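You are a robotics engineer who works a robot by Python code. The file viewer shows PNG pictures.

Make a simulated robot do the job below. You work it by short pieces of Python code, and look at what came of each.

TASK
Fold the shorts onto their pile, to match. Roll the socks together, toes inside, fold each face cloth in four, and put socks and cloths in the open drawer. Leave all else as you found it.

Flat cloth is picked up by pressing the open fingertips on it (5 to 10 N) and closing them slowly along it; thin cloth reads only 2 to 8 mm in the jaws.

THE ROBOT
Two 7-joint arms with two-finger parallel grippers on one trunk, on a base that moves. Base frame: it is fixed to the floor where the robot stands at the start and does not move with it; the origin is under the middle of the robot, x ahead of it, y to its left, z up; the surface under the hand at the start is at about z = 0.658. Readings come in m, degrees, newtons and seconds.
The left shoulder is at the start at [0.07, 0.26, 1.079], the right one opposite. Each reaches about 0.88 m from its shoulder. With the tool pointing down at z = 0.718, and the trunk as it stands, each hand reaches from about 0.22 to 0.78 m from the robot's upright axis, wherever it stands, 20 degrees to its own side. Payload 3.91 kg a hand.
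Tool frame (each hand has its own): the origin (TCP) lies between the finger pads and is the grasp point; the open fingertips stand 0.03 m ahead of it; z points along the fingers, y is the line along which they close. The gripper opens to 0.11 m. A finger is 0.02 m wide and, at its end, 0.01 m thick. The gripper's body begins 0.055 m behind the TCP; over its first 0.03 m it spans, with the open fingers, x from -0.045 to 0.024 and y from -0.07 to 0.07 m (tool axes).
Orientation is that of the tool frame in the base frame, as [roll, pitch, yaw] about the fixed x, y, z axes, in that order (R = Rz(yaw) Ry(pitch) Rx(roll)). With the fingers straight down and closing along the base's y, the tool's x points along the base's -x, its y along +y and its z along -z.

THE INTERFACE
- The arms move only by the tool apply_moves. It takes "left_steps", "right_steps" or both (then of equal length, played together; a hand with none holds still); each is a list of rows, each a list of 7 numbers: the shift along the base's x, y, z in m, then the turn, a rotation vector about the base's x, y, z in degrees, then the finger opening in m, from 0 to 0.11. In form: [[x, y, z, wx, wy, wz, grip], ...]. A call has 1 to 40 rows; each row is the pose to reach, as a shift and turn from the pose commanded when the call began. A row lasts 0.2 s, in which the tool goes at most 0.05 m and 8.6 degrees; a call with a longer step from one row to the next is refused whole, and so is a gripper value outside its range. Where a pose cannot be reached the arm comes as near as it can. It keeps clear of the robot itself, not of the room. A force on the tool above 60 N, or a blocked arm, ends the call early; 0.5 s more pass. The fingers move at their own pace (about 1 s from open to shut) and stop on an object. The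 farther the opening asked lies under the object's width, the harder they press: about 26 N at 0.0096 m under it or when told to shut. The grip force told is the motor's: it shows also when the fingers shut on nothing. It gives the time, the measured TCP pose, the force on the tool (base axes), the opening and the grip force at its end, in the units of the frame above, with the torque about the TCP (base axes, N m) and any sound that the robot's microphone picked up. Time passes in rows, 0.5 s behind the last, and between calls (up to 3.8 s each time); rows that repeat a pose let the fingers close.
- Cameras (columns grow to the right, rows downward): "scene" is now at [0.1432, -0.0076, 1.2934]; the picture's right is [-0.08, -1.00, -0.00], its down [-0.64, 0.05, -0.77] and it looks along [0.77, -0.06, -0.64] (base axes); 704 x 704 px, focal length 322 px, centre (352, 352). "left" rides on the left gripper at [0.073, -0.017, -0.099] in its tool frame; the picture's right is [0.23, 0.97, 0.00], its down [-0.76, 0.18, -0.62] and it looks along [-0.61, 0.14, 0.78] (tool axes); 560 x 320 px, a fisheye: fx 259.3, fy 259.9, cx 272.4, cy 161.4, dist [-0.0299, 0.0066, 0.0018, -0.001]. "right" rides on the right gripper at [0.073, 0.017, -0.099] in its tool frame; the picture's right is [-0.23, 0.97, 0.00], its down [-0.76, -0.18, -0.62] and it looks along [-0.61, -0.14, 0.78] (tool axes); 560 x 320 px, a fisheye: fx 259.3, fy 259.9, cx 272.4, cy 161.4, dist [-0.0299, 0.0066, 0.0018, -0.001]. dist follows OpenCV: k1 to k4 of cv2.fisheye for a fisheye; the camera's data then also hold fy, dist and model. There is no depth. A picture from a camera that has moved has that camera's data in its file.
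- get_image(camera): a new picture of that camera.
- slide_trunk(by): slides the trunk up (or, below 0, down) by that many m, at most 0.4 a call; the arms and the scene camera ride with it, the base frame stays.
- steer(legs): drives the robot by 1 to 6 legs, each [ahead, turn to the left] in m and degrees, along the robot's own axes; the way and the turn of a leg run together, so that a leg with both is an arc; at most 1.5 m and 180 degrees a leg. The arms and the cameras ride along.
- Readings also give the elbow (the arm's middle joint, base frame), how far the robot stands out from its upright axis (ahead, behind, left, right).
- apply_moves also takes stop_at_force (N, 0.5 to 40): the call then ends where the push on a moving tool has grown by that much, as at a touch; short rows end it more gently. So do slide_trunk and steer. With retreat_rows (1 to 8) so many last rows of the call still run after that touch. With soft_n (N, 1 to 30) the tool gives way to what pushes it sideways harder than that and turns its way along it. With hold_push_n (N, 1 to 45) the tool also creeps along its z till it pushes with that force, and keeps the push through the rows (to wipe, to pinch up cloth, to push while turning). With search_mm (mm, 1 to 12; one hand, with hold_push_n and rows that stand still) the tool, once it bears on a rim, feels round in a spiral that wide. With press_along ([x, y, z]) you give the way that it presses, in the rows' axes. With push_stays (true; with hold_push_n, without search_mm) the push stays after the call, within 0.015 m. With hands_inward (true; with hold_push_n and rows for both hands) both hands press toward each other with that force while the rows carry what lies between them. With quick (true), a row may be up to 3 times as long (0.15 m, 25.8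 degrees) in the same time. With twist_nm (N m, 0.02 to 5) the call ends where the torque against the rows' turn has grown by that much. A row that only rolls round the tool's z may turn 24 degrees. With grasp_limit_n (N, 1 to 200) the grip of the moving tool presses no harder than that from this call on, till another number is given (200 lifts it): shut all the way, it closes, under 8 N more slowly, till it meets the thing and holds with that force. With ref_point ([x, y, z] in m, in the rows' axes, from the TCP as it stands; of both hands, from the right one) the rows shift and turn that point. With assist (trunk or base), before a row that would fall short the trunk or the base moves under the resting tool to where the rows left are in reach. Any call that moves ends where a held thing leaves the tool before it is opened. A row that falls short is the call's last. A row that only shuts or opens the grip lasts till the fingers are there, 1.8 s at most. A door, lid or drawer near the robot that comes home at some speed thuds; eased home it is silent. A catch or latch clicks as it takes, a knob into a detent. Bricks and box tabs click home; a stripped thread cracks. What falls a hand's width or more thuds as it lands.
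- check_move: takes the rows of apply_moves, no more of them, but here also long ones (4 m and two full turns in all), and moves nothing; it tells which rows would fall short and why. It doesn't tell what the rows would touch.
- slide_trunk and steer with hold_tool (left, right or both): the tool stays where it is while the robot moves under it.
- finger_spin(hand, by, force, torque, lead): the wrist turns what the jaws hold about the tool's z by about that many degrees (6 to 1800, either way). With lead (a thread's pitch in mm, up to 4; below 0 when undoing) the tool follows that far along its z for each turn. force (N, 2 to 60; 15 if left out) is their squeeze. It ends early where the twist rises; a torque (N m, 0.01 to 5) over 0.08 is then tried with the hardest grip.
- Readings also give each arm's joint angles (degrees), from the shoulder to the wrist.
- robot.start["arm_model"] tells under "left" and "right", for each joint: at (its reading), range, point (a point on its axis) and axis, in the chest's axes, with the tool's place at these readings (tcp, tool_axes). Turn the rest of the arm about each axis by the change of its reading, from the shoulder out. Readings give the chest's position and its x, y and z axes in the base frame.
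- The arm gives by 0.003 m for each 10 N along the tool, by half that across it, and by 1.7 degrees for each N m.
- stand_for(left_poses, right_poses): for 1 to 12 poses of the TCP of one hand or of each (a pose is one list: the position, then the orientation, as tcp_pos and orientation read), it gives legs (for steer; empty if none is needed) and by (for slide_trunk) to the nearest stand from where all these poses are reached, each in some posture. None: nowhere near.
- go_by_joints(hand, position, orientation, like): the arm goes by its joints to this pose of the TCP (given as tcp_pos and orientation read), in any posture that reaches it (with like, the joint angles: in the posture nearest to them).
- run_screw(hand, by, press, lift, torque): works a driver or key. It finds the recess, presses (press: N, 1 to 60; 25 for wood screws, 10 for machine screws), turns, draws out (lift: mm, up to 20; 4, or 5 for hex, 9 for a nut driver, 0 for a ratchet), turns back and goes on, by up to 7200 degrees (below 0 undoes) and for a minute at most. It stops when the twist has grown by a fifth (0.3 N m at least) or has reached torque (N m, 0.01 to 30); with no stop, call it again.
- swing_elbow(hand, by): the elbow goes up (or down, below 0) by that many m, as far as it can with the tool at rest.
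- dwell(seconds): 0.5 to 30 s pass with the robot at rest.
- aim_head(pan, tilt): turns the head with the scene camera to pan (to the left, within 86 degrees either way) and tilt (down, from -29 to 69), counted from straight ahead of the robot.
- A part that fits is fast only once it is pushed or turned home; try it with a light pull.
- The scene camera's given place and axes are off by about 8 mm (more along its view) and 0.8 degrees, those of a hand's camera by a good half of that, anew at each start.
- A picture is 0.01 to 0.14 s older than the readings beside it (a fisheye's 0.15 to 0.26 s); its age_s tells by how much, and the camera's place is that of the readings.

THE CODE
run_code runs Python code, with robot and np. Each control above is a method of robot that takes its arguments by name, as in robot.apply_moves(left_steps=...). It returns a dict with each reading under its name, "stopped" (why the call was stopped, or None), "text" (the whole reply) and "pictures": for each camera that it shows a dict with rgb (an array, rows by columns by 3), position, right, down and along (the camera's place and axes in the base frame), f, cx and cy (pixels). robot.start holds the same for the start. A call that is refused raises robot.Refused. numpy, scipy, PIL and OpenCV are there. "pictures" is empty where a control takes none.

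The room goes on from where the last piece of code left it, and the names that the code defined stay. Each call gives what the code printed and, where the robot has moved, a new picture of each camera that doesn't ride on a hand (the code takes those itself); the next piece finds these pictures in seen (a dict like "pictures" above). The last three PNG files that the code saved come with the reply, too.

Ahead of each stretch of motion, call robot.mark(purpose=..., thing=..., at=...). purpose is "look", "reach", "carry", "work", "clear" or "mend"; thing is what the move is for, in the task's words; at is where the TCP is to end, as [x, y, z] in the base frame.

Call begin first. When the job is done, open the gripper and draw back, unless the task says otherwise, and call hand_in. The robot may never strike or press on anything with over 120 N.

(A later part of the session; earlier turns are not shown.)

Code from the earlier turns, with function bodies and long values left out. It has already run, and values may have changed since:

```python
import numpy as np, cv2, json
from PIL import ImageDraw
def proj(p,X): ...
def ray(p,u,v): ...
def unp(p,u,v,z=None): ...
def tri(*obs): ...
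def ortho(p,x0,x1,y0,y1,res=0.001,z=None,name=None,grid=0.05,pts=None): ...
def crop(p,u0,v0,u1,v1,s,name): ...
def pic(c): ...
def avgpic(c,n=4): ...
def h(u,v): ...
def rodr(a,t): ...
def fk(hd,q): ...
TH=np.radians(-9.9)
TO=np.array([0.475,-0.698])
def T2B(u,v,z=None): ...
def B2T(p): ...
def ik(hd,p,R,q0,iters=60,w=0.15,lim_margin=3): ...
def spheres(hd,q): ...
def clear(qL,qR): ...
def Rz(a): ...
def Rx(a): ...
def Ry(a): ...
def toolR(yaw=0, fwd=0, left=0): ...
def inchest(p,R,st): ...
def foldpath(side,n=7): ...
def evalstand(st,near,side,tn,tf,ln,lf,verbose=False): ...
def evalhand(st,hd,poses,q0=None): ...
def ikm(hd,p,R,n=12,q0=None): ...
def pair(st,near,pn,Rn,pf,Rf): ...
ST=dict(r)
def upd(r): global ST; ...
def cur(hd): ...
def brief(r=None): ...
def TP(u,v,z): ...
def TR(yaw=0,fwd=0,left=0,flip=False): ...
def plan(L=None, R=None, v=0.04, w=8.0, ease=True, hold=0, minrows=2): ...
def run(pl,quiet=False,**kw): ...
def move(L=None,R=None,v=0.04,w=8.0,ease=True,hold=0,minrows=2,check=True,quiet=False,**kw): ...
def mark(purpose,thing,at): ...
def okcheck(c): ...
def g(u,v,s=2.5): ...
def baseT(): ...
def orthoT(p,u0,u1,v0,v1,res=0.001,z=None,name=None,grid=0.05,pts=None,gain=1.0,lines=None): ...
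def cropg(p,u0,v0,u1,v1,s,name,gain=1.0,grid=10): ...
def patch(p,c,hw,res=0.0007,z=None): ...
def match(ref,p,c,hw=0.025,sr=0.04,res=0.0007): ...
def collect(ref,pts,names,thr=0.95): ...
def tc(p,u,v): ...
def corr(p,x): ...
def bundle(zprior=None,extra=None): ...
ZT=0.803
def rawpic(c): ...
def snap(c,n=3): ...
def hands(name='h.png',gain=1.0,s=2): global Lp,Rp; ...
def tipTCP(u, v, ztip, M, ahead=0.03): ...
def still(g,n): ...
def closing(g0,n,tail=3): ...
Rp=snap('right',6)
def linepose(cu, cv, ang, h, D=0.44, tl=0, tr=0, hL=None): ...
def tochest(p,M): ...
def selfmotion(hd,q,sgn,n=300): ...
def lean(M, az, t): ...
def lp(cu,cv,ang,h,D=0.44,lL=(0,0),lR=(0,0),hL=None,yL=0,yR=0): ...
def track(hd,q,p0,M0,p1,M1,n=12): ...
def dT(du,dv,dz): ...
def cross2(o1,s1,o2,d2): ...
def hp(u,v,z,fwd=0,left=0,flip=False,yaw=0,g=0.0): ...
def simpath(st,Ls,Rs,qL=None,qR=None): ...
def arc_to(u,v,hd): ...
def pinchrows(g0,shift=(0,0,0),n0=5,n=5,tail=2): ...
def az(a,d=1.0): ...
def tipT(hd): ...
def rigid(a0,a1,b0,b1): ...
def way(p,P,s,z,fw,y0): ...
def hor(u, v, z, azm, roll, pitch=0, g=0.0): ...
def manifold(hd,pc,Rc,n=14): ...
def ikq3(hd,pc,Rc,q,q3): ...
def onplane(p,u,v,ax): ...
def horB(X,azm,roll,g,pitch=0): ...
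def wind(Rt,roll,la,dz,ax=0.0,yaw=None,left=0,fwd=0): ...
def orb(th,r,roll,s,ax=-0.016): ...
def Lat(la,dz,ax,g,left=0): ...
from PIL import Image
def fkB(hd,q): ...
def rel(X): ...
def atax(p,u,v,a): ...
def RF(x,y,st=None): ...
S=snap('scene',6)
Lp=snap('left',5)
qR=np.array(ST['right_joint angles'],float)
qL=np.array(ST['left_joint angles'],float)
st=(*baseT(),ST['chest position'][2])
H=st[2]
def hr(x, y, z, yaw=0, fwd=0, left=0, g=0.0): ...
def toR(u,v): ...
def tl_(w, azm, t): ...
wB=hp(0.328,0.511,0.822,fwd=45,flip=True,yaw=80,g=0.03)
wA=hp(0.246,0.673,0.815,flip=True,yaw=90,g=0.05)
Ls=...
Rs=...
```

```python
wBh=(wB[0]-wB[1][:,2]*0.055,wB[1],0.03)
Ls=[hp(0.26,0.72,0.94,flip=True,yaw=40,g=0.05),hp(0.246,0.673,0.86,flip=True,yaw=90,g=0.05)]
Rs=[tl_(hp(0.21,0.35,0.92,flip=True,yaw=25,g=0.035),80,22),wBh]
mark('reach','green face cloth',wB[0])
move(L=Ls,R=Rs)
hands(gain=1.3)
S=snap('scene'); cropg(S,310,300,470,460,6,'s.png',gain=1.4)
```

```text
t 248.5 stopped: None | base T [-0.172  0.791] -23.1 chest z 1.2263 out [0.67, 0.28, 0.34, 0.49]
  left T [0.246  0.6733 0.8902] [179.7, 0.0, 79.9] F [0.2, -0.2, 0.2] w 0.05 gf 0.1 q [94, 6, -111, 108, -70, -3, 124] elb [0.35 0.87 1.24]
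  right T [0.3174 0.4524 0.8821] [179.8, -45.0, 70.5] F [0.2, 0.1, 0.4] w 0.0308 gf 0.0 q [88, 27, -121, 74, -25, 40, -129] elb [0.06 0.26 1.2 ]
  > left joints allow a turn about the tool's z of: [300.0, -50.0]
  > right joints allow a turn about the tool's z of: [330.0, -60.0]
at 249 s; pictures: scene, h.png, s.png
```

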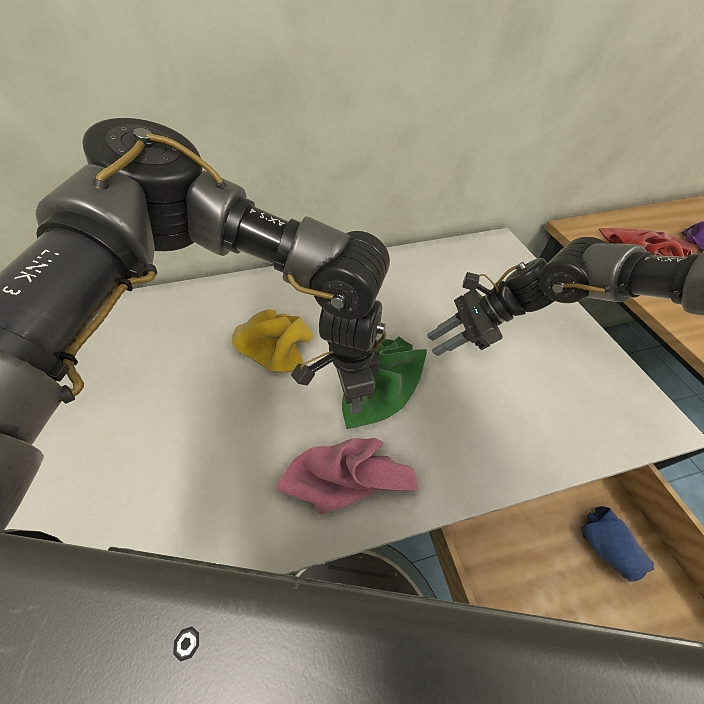

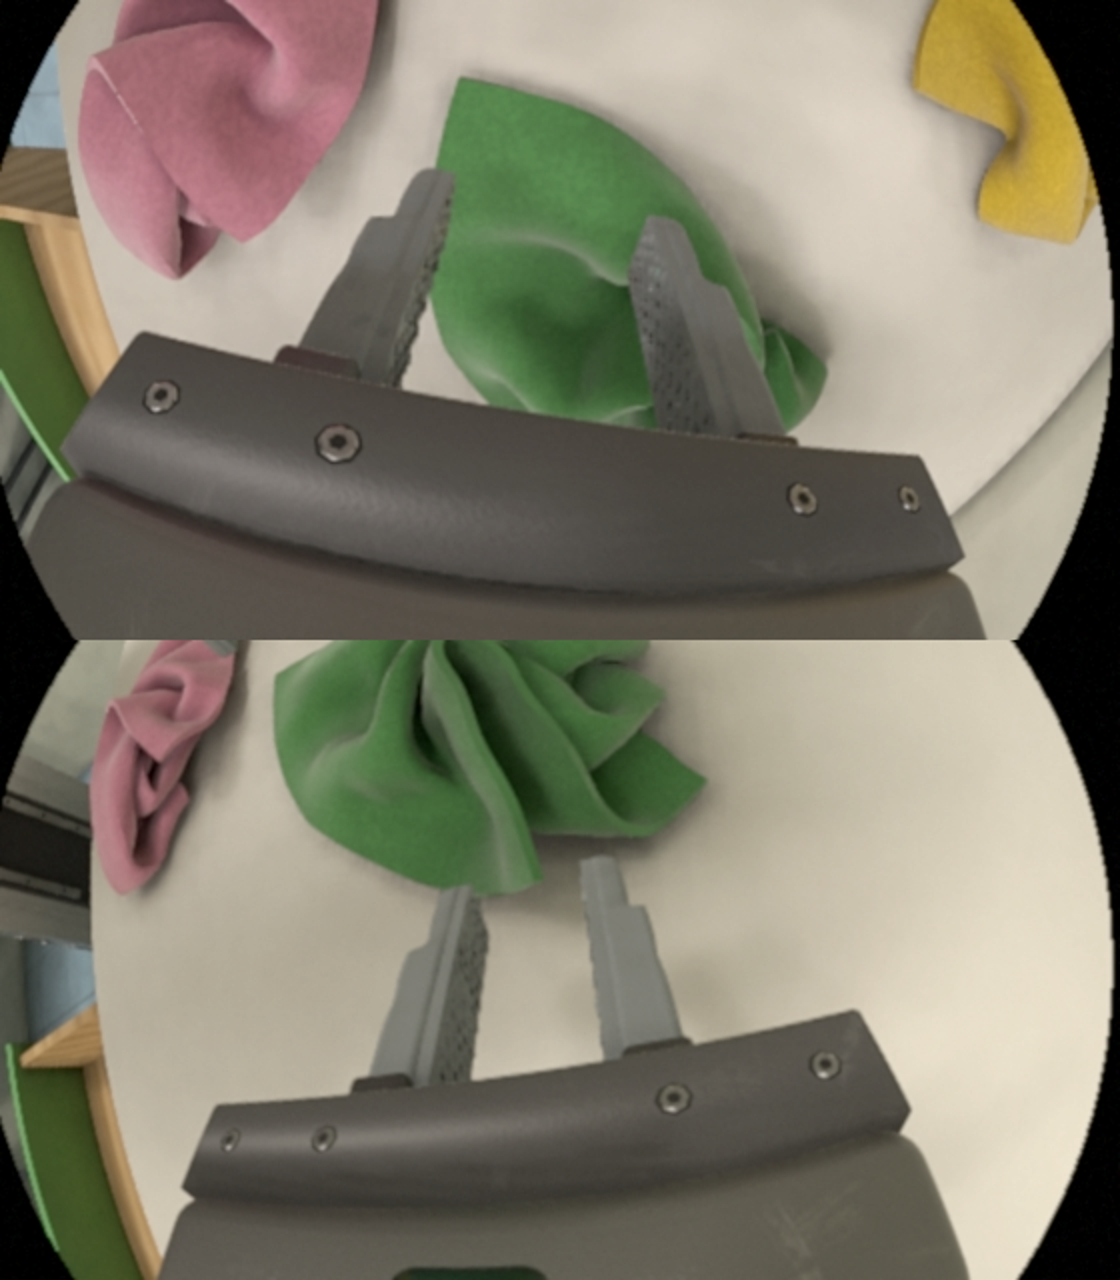

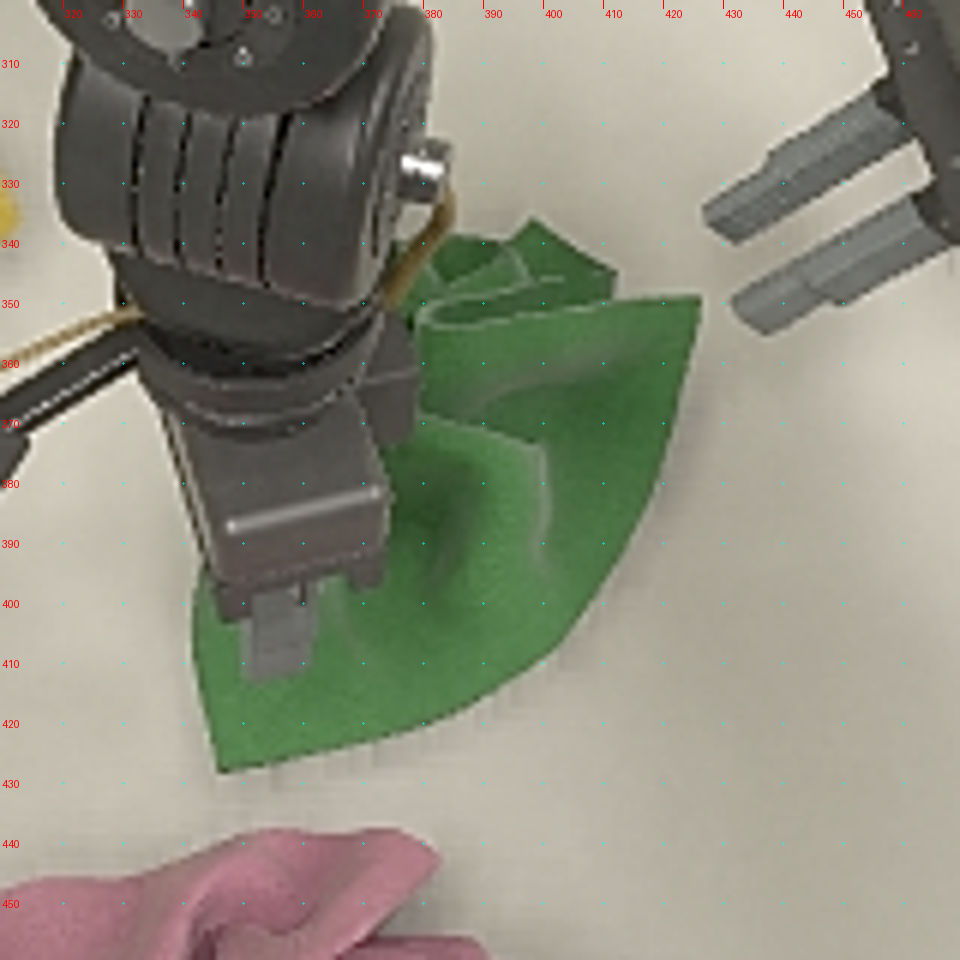

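```python
def T3(*obs):
    X,e=tri(*obs); print(B2T(X).round(4),np.round(e,4)); return B2T(X)
def overlay(p,ws,name,box=None,s=3,gain=1.3,pts=()):
    a=p['rgb']; a=np.clip(255*(a/255.)**(1/gain),0,255).astype(np.uint8)
    u0,v0,u1,v1=box or (0,0,a.shape[1],a.shape[0])
    I=Image.fromarray(a[v0:v1,u0:u1]).resize((int((u1-u0)*s),int((v1-v0)*s)),Image.BICUBIC); d=ImageDraw.Draw(I,'RGBA')
    f=lambda X:[tuple((q-[u0-0.5,v0-0.5])*s) for q in proj(p,np.array(X))]
    for pos,M,g in ws:
        for sg in(1,-1):
            P=lambda x,y,z:pos+M@np.array([x,sg*(g/2+y),z])
            d.line(f([P(-.01,0,.03),P(.01,0,.03),P(.01,.01,.03),P(-.01,.01,.03),P(-.01,0,.03)]),fill=(0,255,255,255),width=2)
            d.line(f([P(-.01,0,.03),P(-.01,0,0),P(.01,0,0),P(.01,0,.03)]),fill=(255,255,0,200))
    for q in pts:
        x,y=f([TP(*q)])[0]; d.ellipse([x-4,y-4,x+4,y+4],outline=(255,0,0,255))
    I.save(name)
from PIL import ImageDraw
gB=T3((S,426.3,349.3),(Rp,*h(541,880-640)))
gA=T3((S,345.8,427.8),(Lp,*h(461,78)),(Rp,*h(276,675-640)))
gC=T3((S,398,336.5),(Rp,*h(706,780-640)))
gBf=T3((S,379.5,352.5),(Rp,*h(430,648-640)))
overlay(Rp,[wB],'r.png',(130,0,380,180),4.5); overlay(Lp,[hp(0.246,0.673,0.803,flip=True,yaw=90,g=0.05)],'l.png',(180,0,430,180),4.5)
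overlay(S,[wB],'s.png',(360,310,470,400),9)
```

```text
[0.3246 0.4827 0.8447] [0.0023 0.0023]
[0.2108 0.6961 0.8036] [0.0011 0.0007 0.0014]
[0.4057 0.5134 0.8043] [0.002 0.002]
[0.3223 0.5881 0.8664] [0.0046 0.0046]
at 249 s; pictures: r.png, l.png, s.png
```

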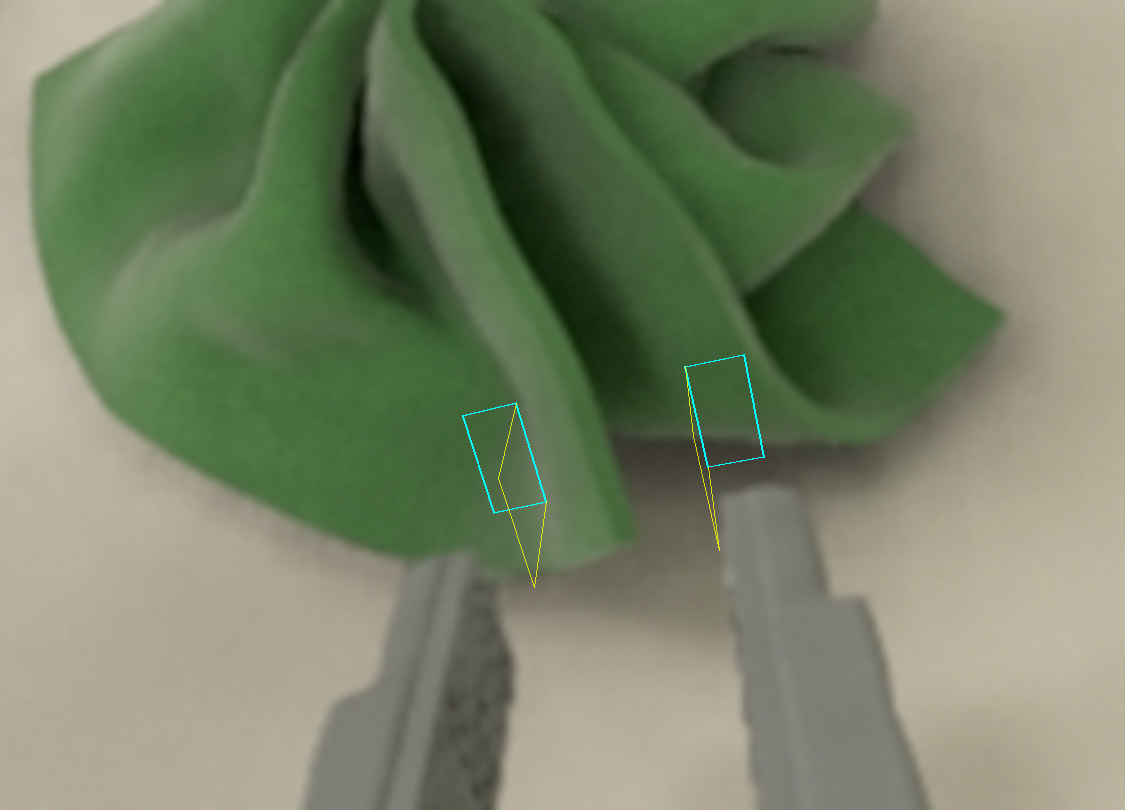

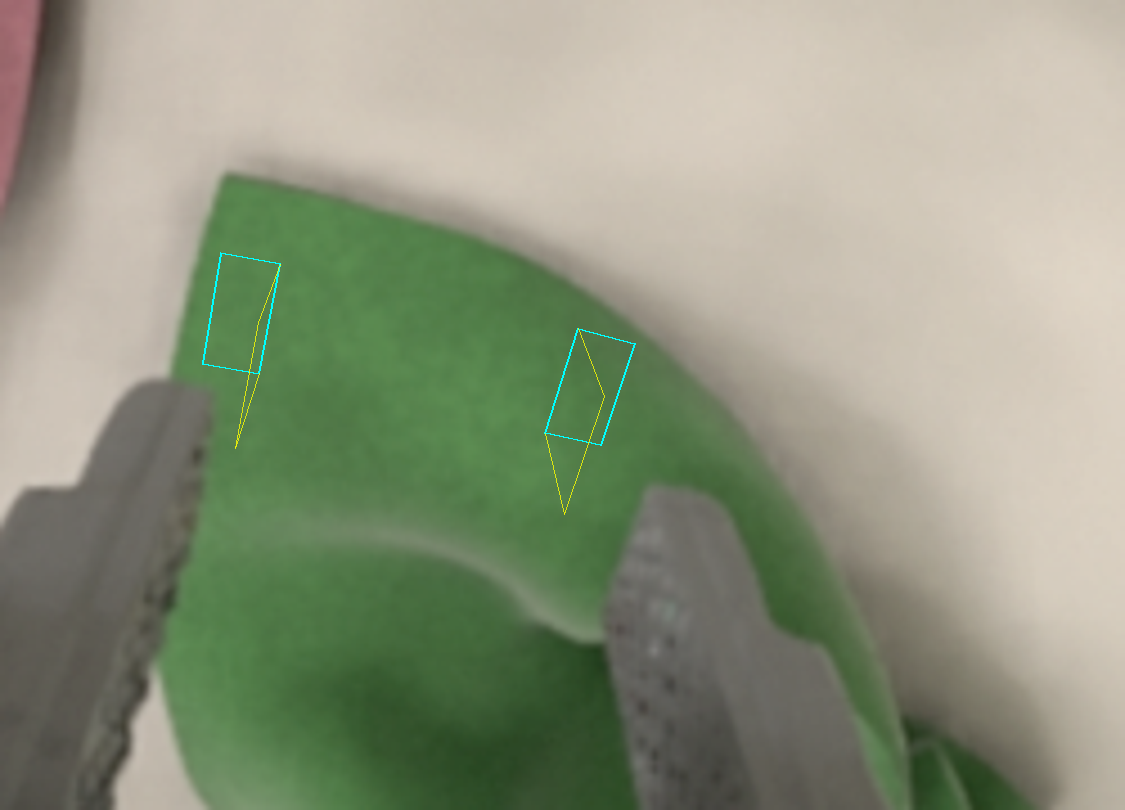

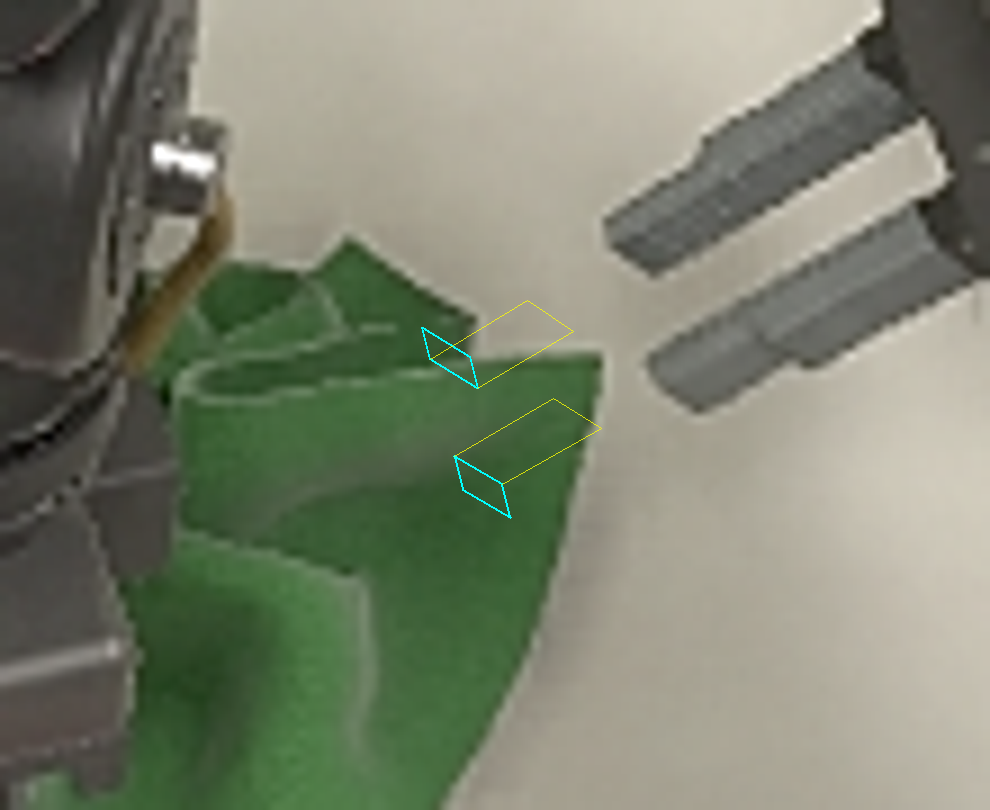

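```python
wB=hp(0.3245,0.513,0.825,fwd=45,flip=True,yaw=81,g=0.03)
wA=hp(0.245,0.669,0.815,flip=True,yaw=86,g=0.05)
mark('reach','green face cloth',wB[0])
pl=plan(L=[wA],R=[wB],v=0.015)
def addgrip(pl,hd,gs):
    for k in pl:
        last=pl[k][-1]
        pl[k]=pl[k]+[last[:6]+[float(g) if k==hd+'_steps' or hd=='both' else last[6]] for g in gs]
    return pl
pl=addgrip(pl,'right',[0.02,0.01,0,0,0])
print(robot.check_move(**pl)['text'][:100])
run(pl)
mark('reach','green face cloth',TP(0.245,0.669,0.833))
run(dict(left_steps=pinchrows(0.05)),hold_push_n=8)
hands(gain=1.3)
S=snap('scene'); cropg(S,310,300,470,460,6,'s.png',gain=1.4,grid=0)
```

```text
every row is in reach
t 252.0 stopped: None | base T [-0.172  0.791] -23.1 chest z 1.2263 out [0.66, 0.28, 0.33, 0.46]
  left T [0.2451 0.6686 0.8449] [-179.8, -0.2, 76.4] F [0.2, -0.2, 0.4] w 0.05 gf 0.0 q [89, 4, -114, 103, -67, -6, 117] elb [0.34 0.86 1.2 ]
  right T [0.3208 0.4916 0.8462] [179.9, -45.0, 70.8] F [0.2, 0.1, 0.4] w 0.0032 gf 17.4 q [84, 22, -120, 73, -23, 36, -128] elb [0.07 0.28 1.17]
  > left joints allow a turn about the tool's z of: [300.0, -60.0]
  > right joints allow a turn about the tool's z of: [340.0, -60.0]
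t 255.8 stopped: None | base T [-0.172  0.791] -23.1 chest z 1.2263 out [0.66, 0.28, 0.33, 0.46]
  left T [0.245  0.6683 0.8338] [-180.0, 0.1, 76.3] F [-0.7, -0.8, 7.6] w 0.0101 gf 25.9 q [87, 4, -114, 102, -67, -8, 116] elb [0.34 0.86 1.2 ]
  right T [0.3202 0.4917 0.8466] [179.9, -45.0, 70.8] F [0.3, 0.0, 0.3] w 0.0032 gf 18.0 q [84, 22, -120, 73, -23, 36, -128] elb [0.07 0.28 1.17]
  > left joints allow a turn about the tool's z of: [300.0, -60.0]
at 256 s; pictures: scene, h.png, s.png
```

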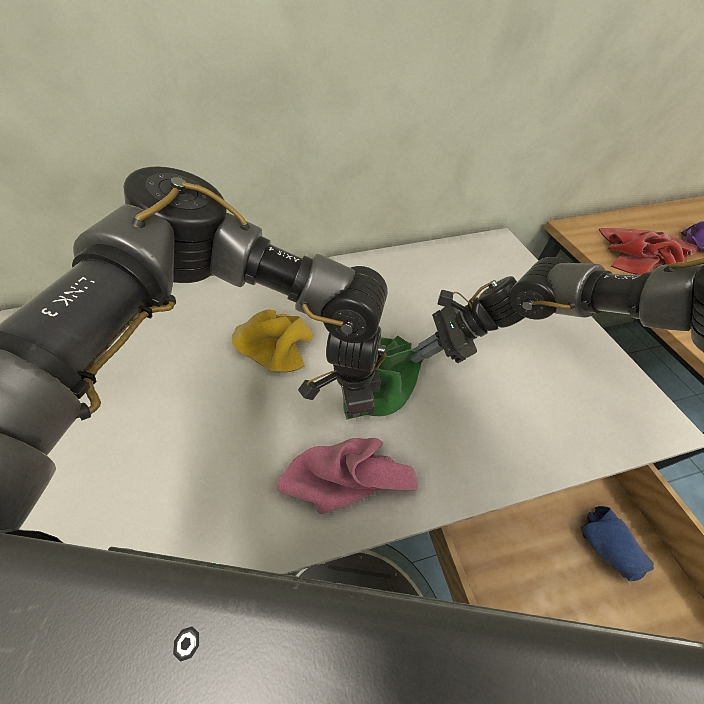

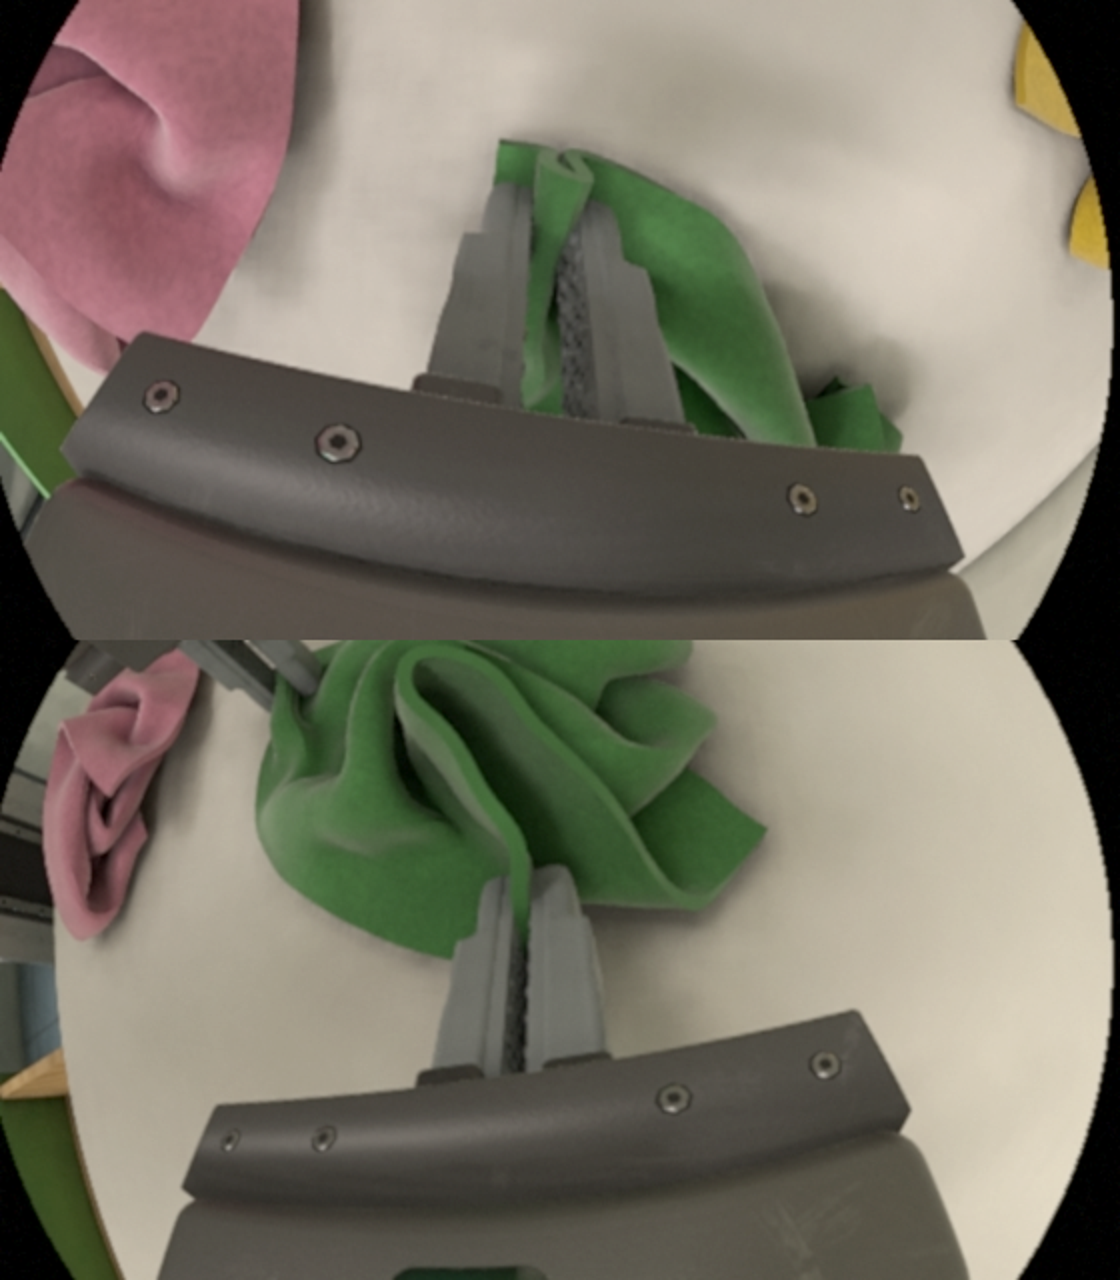

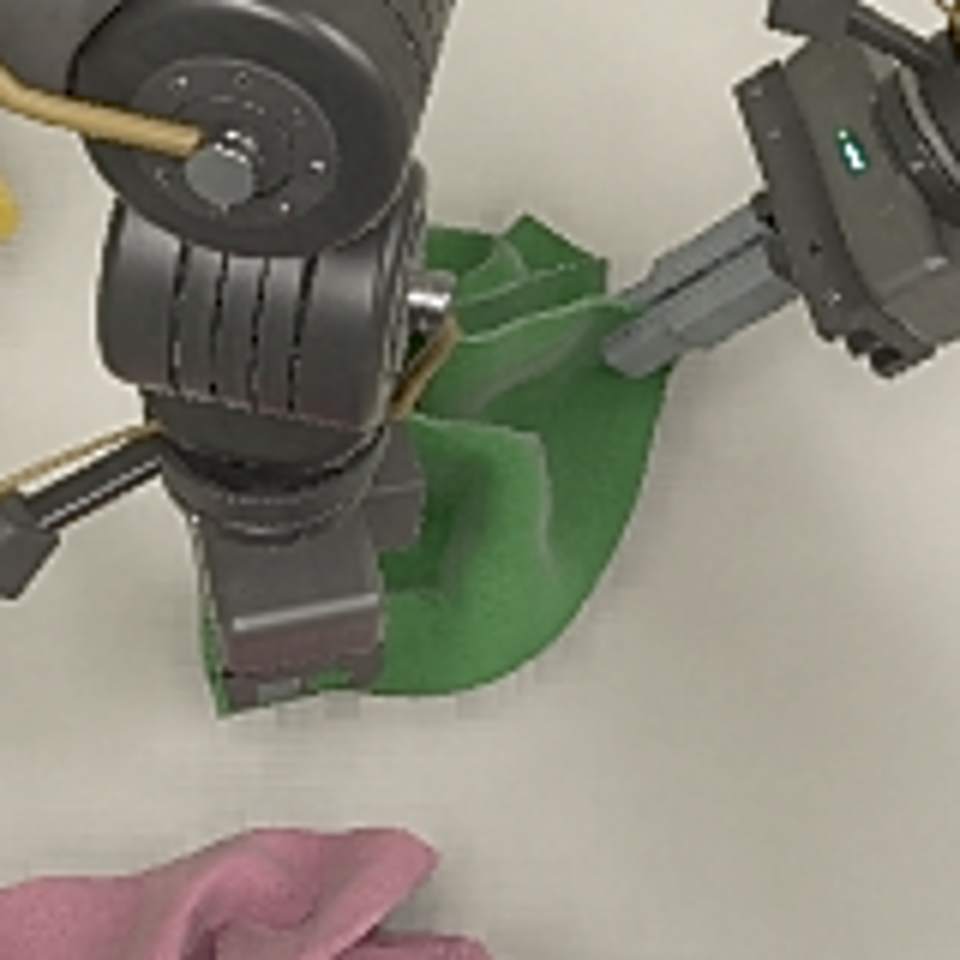

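```python
Ls=[hp(0.25,0.672,0.88,flip=True,yaw=92),hr(0.45,0.055,0.95,yaw=110),hr(0.455,0.05,1.02,yaw=100),hr(0.46,0.05,1.075,yaw=90)]
Rs=[tl_(hp(0.325,0.505,0.895,flip=True,yaw=45),88,42),tl_(hr(0.55,-0.115,0.97,yaw=15),90,40),tl_(hr(0.50,-0.15,1.045,yaw=-40),78,37),hr(0.46,-0.165,1.10,yaw=-90,fwd=-35)]
for a,b in zip(Ls,Rs): print(round(np.linalg.norm(a[0]+a[1][:,2]*.03-b[0]-b[1][:,2]*.03),3))
mark('work','green face cloth',Rs[-1][0])
move(L=Ls,R=Rs,v=0.03,w=8)
hands(gain=1.3)
S=snap('scene'); cropg(S,230,170,560,500,3,'s.png',gain=1.3,grid=0)
```

```text
0.184
0.198
0.207
0.216
CHECK: right hand would fall short: row 24, 25, 26 (row 24: joint 3, 7 at its end (1 is at the shoulder); short by 0.003 m and 111.0 degrees; another posture of the arm reaches the last pose; with assist the robot looks for a place from which the rows are in reach)
Traceback (most recent call last):
  File "code101", line 5, in <module>
    move(L=Ls,R=Rs,v=0.03,w=8)
    ~~~~^^^^^^^^^^^^^^^^^^^^^^
  File "code11", line 64, in move
    if not okcheck(c): print('CHECK:',c['text']); raise RuntimeError('not reachable')
                                                  ^^^^^^^^^^^^^^^^^^^^^^^^^^^^^^^^^^^
RuntimeError: not reachable
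at 256 s; pictures: scene
```

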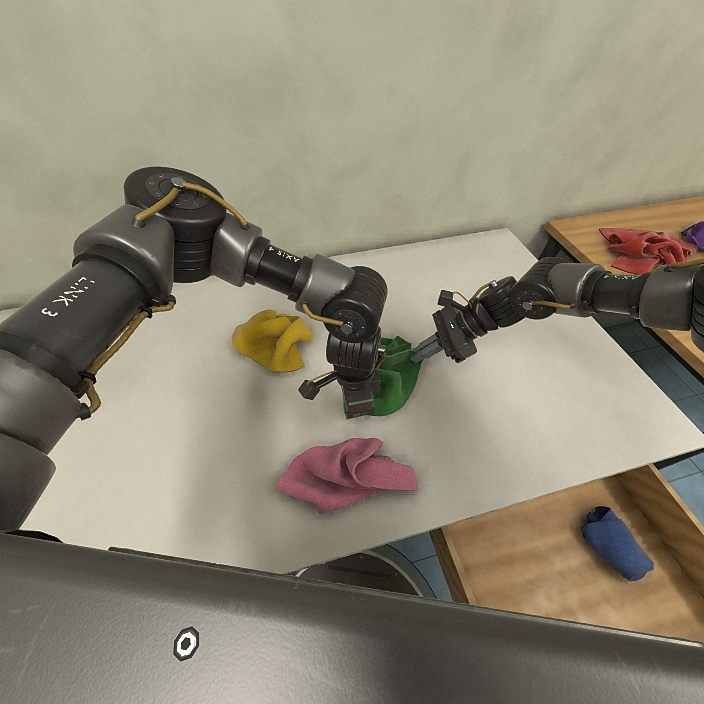

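```python
_plan0=plan
def plan(*a,**k):
    out=_plan0(*a,**k)
    for key,rows in out.items():
        prev=np.zeros(3)
        for r_ in rows:
            rv=np.array(r_[3:6]); n=np.linalg.norm(rv)
            if n>90:
                alt=rv*(n-360)/n
                if np.linalg.norm(alt-prev)<np.linalg.norm(rv-prev): rv=alt
            r_[3:6]=rv.tolist(); prev=rv
    return out
pl=plan(Ls,Rs,v=0.03,w=8); print(len(pl['left_steps']),np.round(pl['right_steps'][-1],2)); c=robot.check_move(**pl); print(c['text'][:400])
if okcheck(c):
    run(pl)
    hands(gain=1.3)
    S=snap('scene'); cropg(S,230,170,560,500,3,'s.png',gain=1.3,grid=0)
```

```text
26 [-1.5000e-01 -2.0000e-02  2.8000e-01  5.4260e+01  1.1039e+02 -1.4553e+02
  0.0000e+00]
every row is in reach
t 261.4 stopped: None | base T [-0.172  0.791] -23.1 chest z 1.2288 out [0.52, 0.28, 0.34, 0.61]
  left T [0.2707 0.6568 1.1026] [-179.8, 0.1, 57.0] F [-0.1, -0.5, -0.1] w 0.0095 gf 24.5 q [121, 7, -105, 106, -71, 27, 99] elb [0.3  0.89 1.42]
  right T [0.1805 0.4422 1.1241] [-179.7, 35.2, -123.1] F [-0.1, 0.3, 0.1] w 0.0032 gf 17.7 q [97, 50, -74, 120, -70, 24, 80] elb [-0.07  0.17  1.27]
  > left joints allow a turn about the tool's z of: [280.0, -70.0]
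  > right joints allow a turn about the tool's z of: [90.0, -250.0]
at 263 s; pictures: scene, h.png, s.png
```

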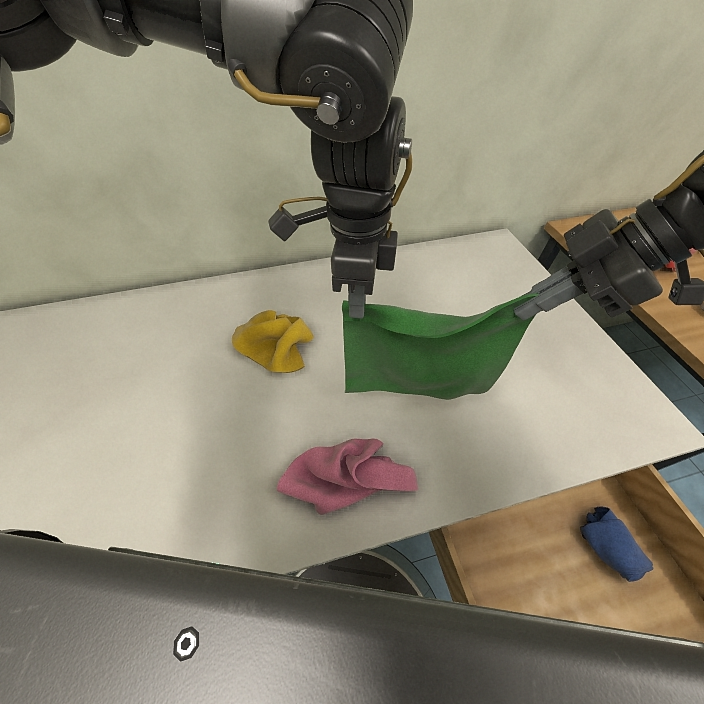

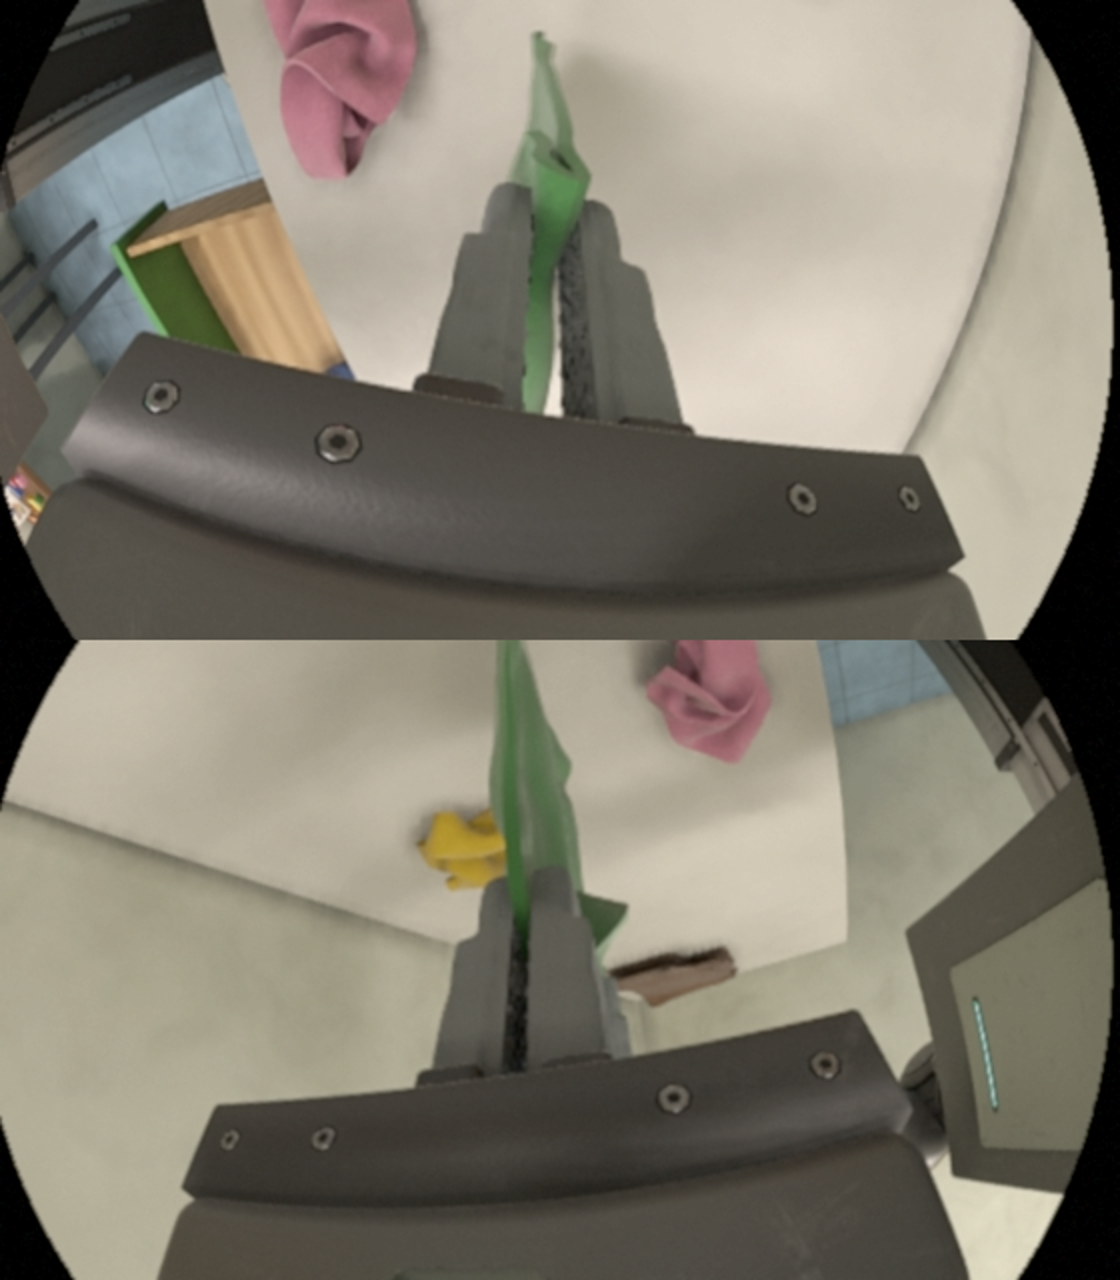

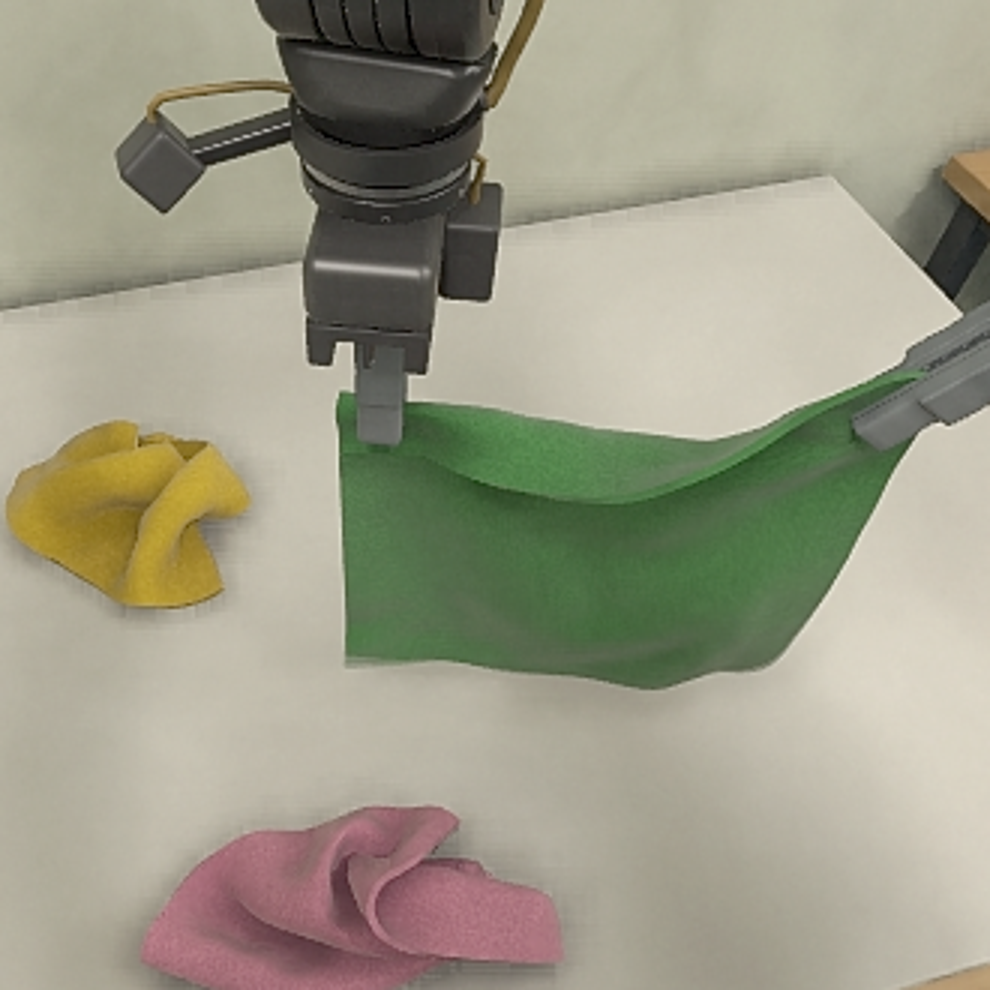

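```python
def R3(P): q=B2T(P); return np.r_[toR(q[0],q[1]),q[2]]
def onx(p,u,v,x):
    o=np.array(p['position']); d=ray(p,u,v); a=R3(o); b=R3(o+d)-a; return (a+b*(x-a[0])/b[0]).round(4)
def orthoV(p,x,y0,y1,z0,z1,res=0.0005,name='v.png',gain=1.3):
    ys=np.arange(y1,y0,-res); zs=np.arange(z1,z0,-res); Z,Y=np.meshgrid(zs,ys,indexing='ij')
    U,V=RF(x,Y); c,s=np.cos(TH),np.sin(TH)
    uv=proj(p,np.stack([TO[0]+c*U-s*V,TO[1]+s*U+c*V,Z],-1)).astype(np.float32)
    im=cv2.remap(p['rgb'],uv[...,0],uv[...,1],cv2.INTER_CUBIC); im=np.clip(255*(im/255.)**(1/gain),0,255).astype(np.uint8)
    I=Image.fromarray(im); d=ImageDraw.Draw(I,'RGBA')
    for z in np.arange(np.ceil(z0/.05)*.05,z1,.05): r_=(z1-z)/res; d.line([(0,r_),(I.width,r_)],fill=(0,0,0,50)); d.text((2,r_-11),f'{z:.2f}',fill=(255,0,0,255))
    for y in np.arange(np.ceil(y0/.05)*.05,y1,.05): c_=(y1-y)/res; d.line([(c_,0),(c_,I.height)],fill=(0,0,0,50)); d.text((c_+2,2),f'{y:.2f}',fill=(255,0,0,255))
    I.save(name)
def orthoR(p,x0,x1,y0,y1,z=None,res=0.0005,name='o.png',gain=1.3,pts=(),lines=()):
    z=ZT if z is None else z
    xs=np.arange(x1,x0,-res); ys=np.arange(y1,y0,-res); X,Y=np.meshgrid(xs,ys,indexing='ij')
    U,V=RF(X,Y); c,s=np.cos(TH),np.sin(TH)
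    uv=proj(p,np.stack([TO[0]+c*U-s*V,TO[1]+s*U+c*V,np.full_like(U,z)],-1)).astype(np.float32)
    im=cv2.remap(p['rgb'],uv[...,0],uv[...,1],cv2.INTER_CUBIC); im=np.clip(255*(im/255.)**(1/gain),0,255).astype(np.uint8)
    I=Image.fromarray(im); d=ImageDraw.Draw(I,'RGBA')
    for x in np.arange(np.ceil(x0/.05)*.05,x1,.05): r_=(x1-x)/res; d.line([(0,r_),(I.width,r_)],fill=(0,0,0,50)); d.text((2,r_-11),f'{x:.2f}',fill=(255,0,0,255))
    for y in np.arange(np.ceil(y0/.05)*.05,y1,.05): c_=(y1-y)/res; d.line([(c_,0),(c_,I.height)],fill=(0,0,0,50)); d.text((c_+2,2),f'{y:.2f}',fill=(255,0,0,255))
    for q in pts: c_=(y1-q[1])/res; r_=(x1-q[0])/res; d.ellipse([c_-3,r_-3,c_+3,r_+3],outline=(0,255,255,255))
    for ln in lines: d.line([((y1-q[1])/res,(x1-q[0])/res) for q in ln],fill=(0,255,255,200))
    I.save(name)
def tipR(hd): p,M=cur(hd); return R3(p+M[:,2]*0.03).round(4)
def R3t(*obs):
    X,e=tri(*obs); print(R3(X).round(4),np.round(e,4)); return R3(X)
R3t((S,345,391.7),(Lp,*h(540,33)))
print(tipR('left'),tipR('right'),R3(np.array(S['position'])))
orthoV(S,0.46,-0.25,0.13,0.76,1.16)
```

```text
[0.4494 0.0734 0.8423] [0.002 0.002]
[0.4597 0.0502 1.0726] [ 0.4612 -0.1653  1.0996] [0.1318771  0.01163726 1.4160435 ]
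at 263 s; pictures: v.png
```

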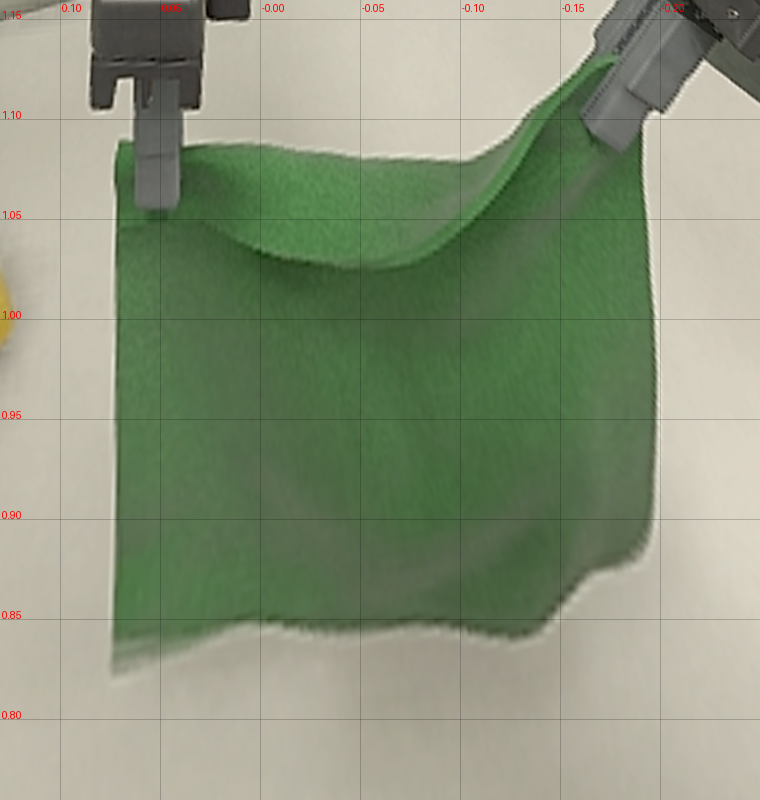

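```python
S=snap('scene',2); orthoV(S,0.46,-0.25,0.13,0.76,1.16)
hands(gain=1.5)
S=snap('scene',2); orthoV(S,0.46,-0.25,0.13,0.76,1.16,name='v2.png')
```

```text
at 263 s; pictures: v.png, h.png, v2.png
```

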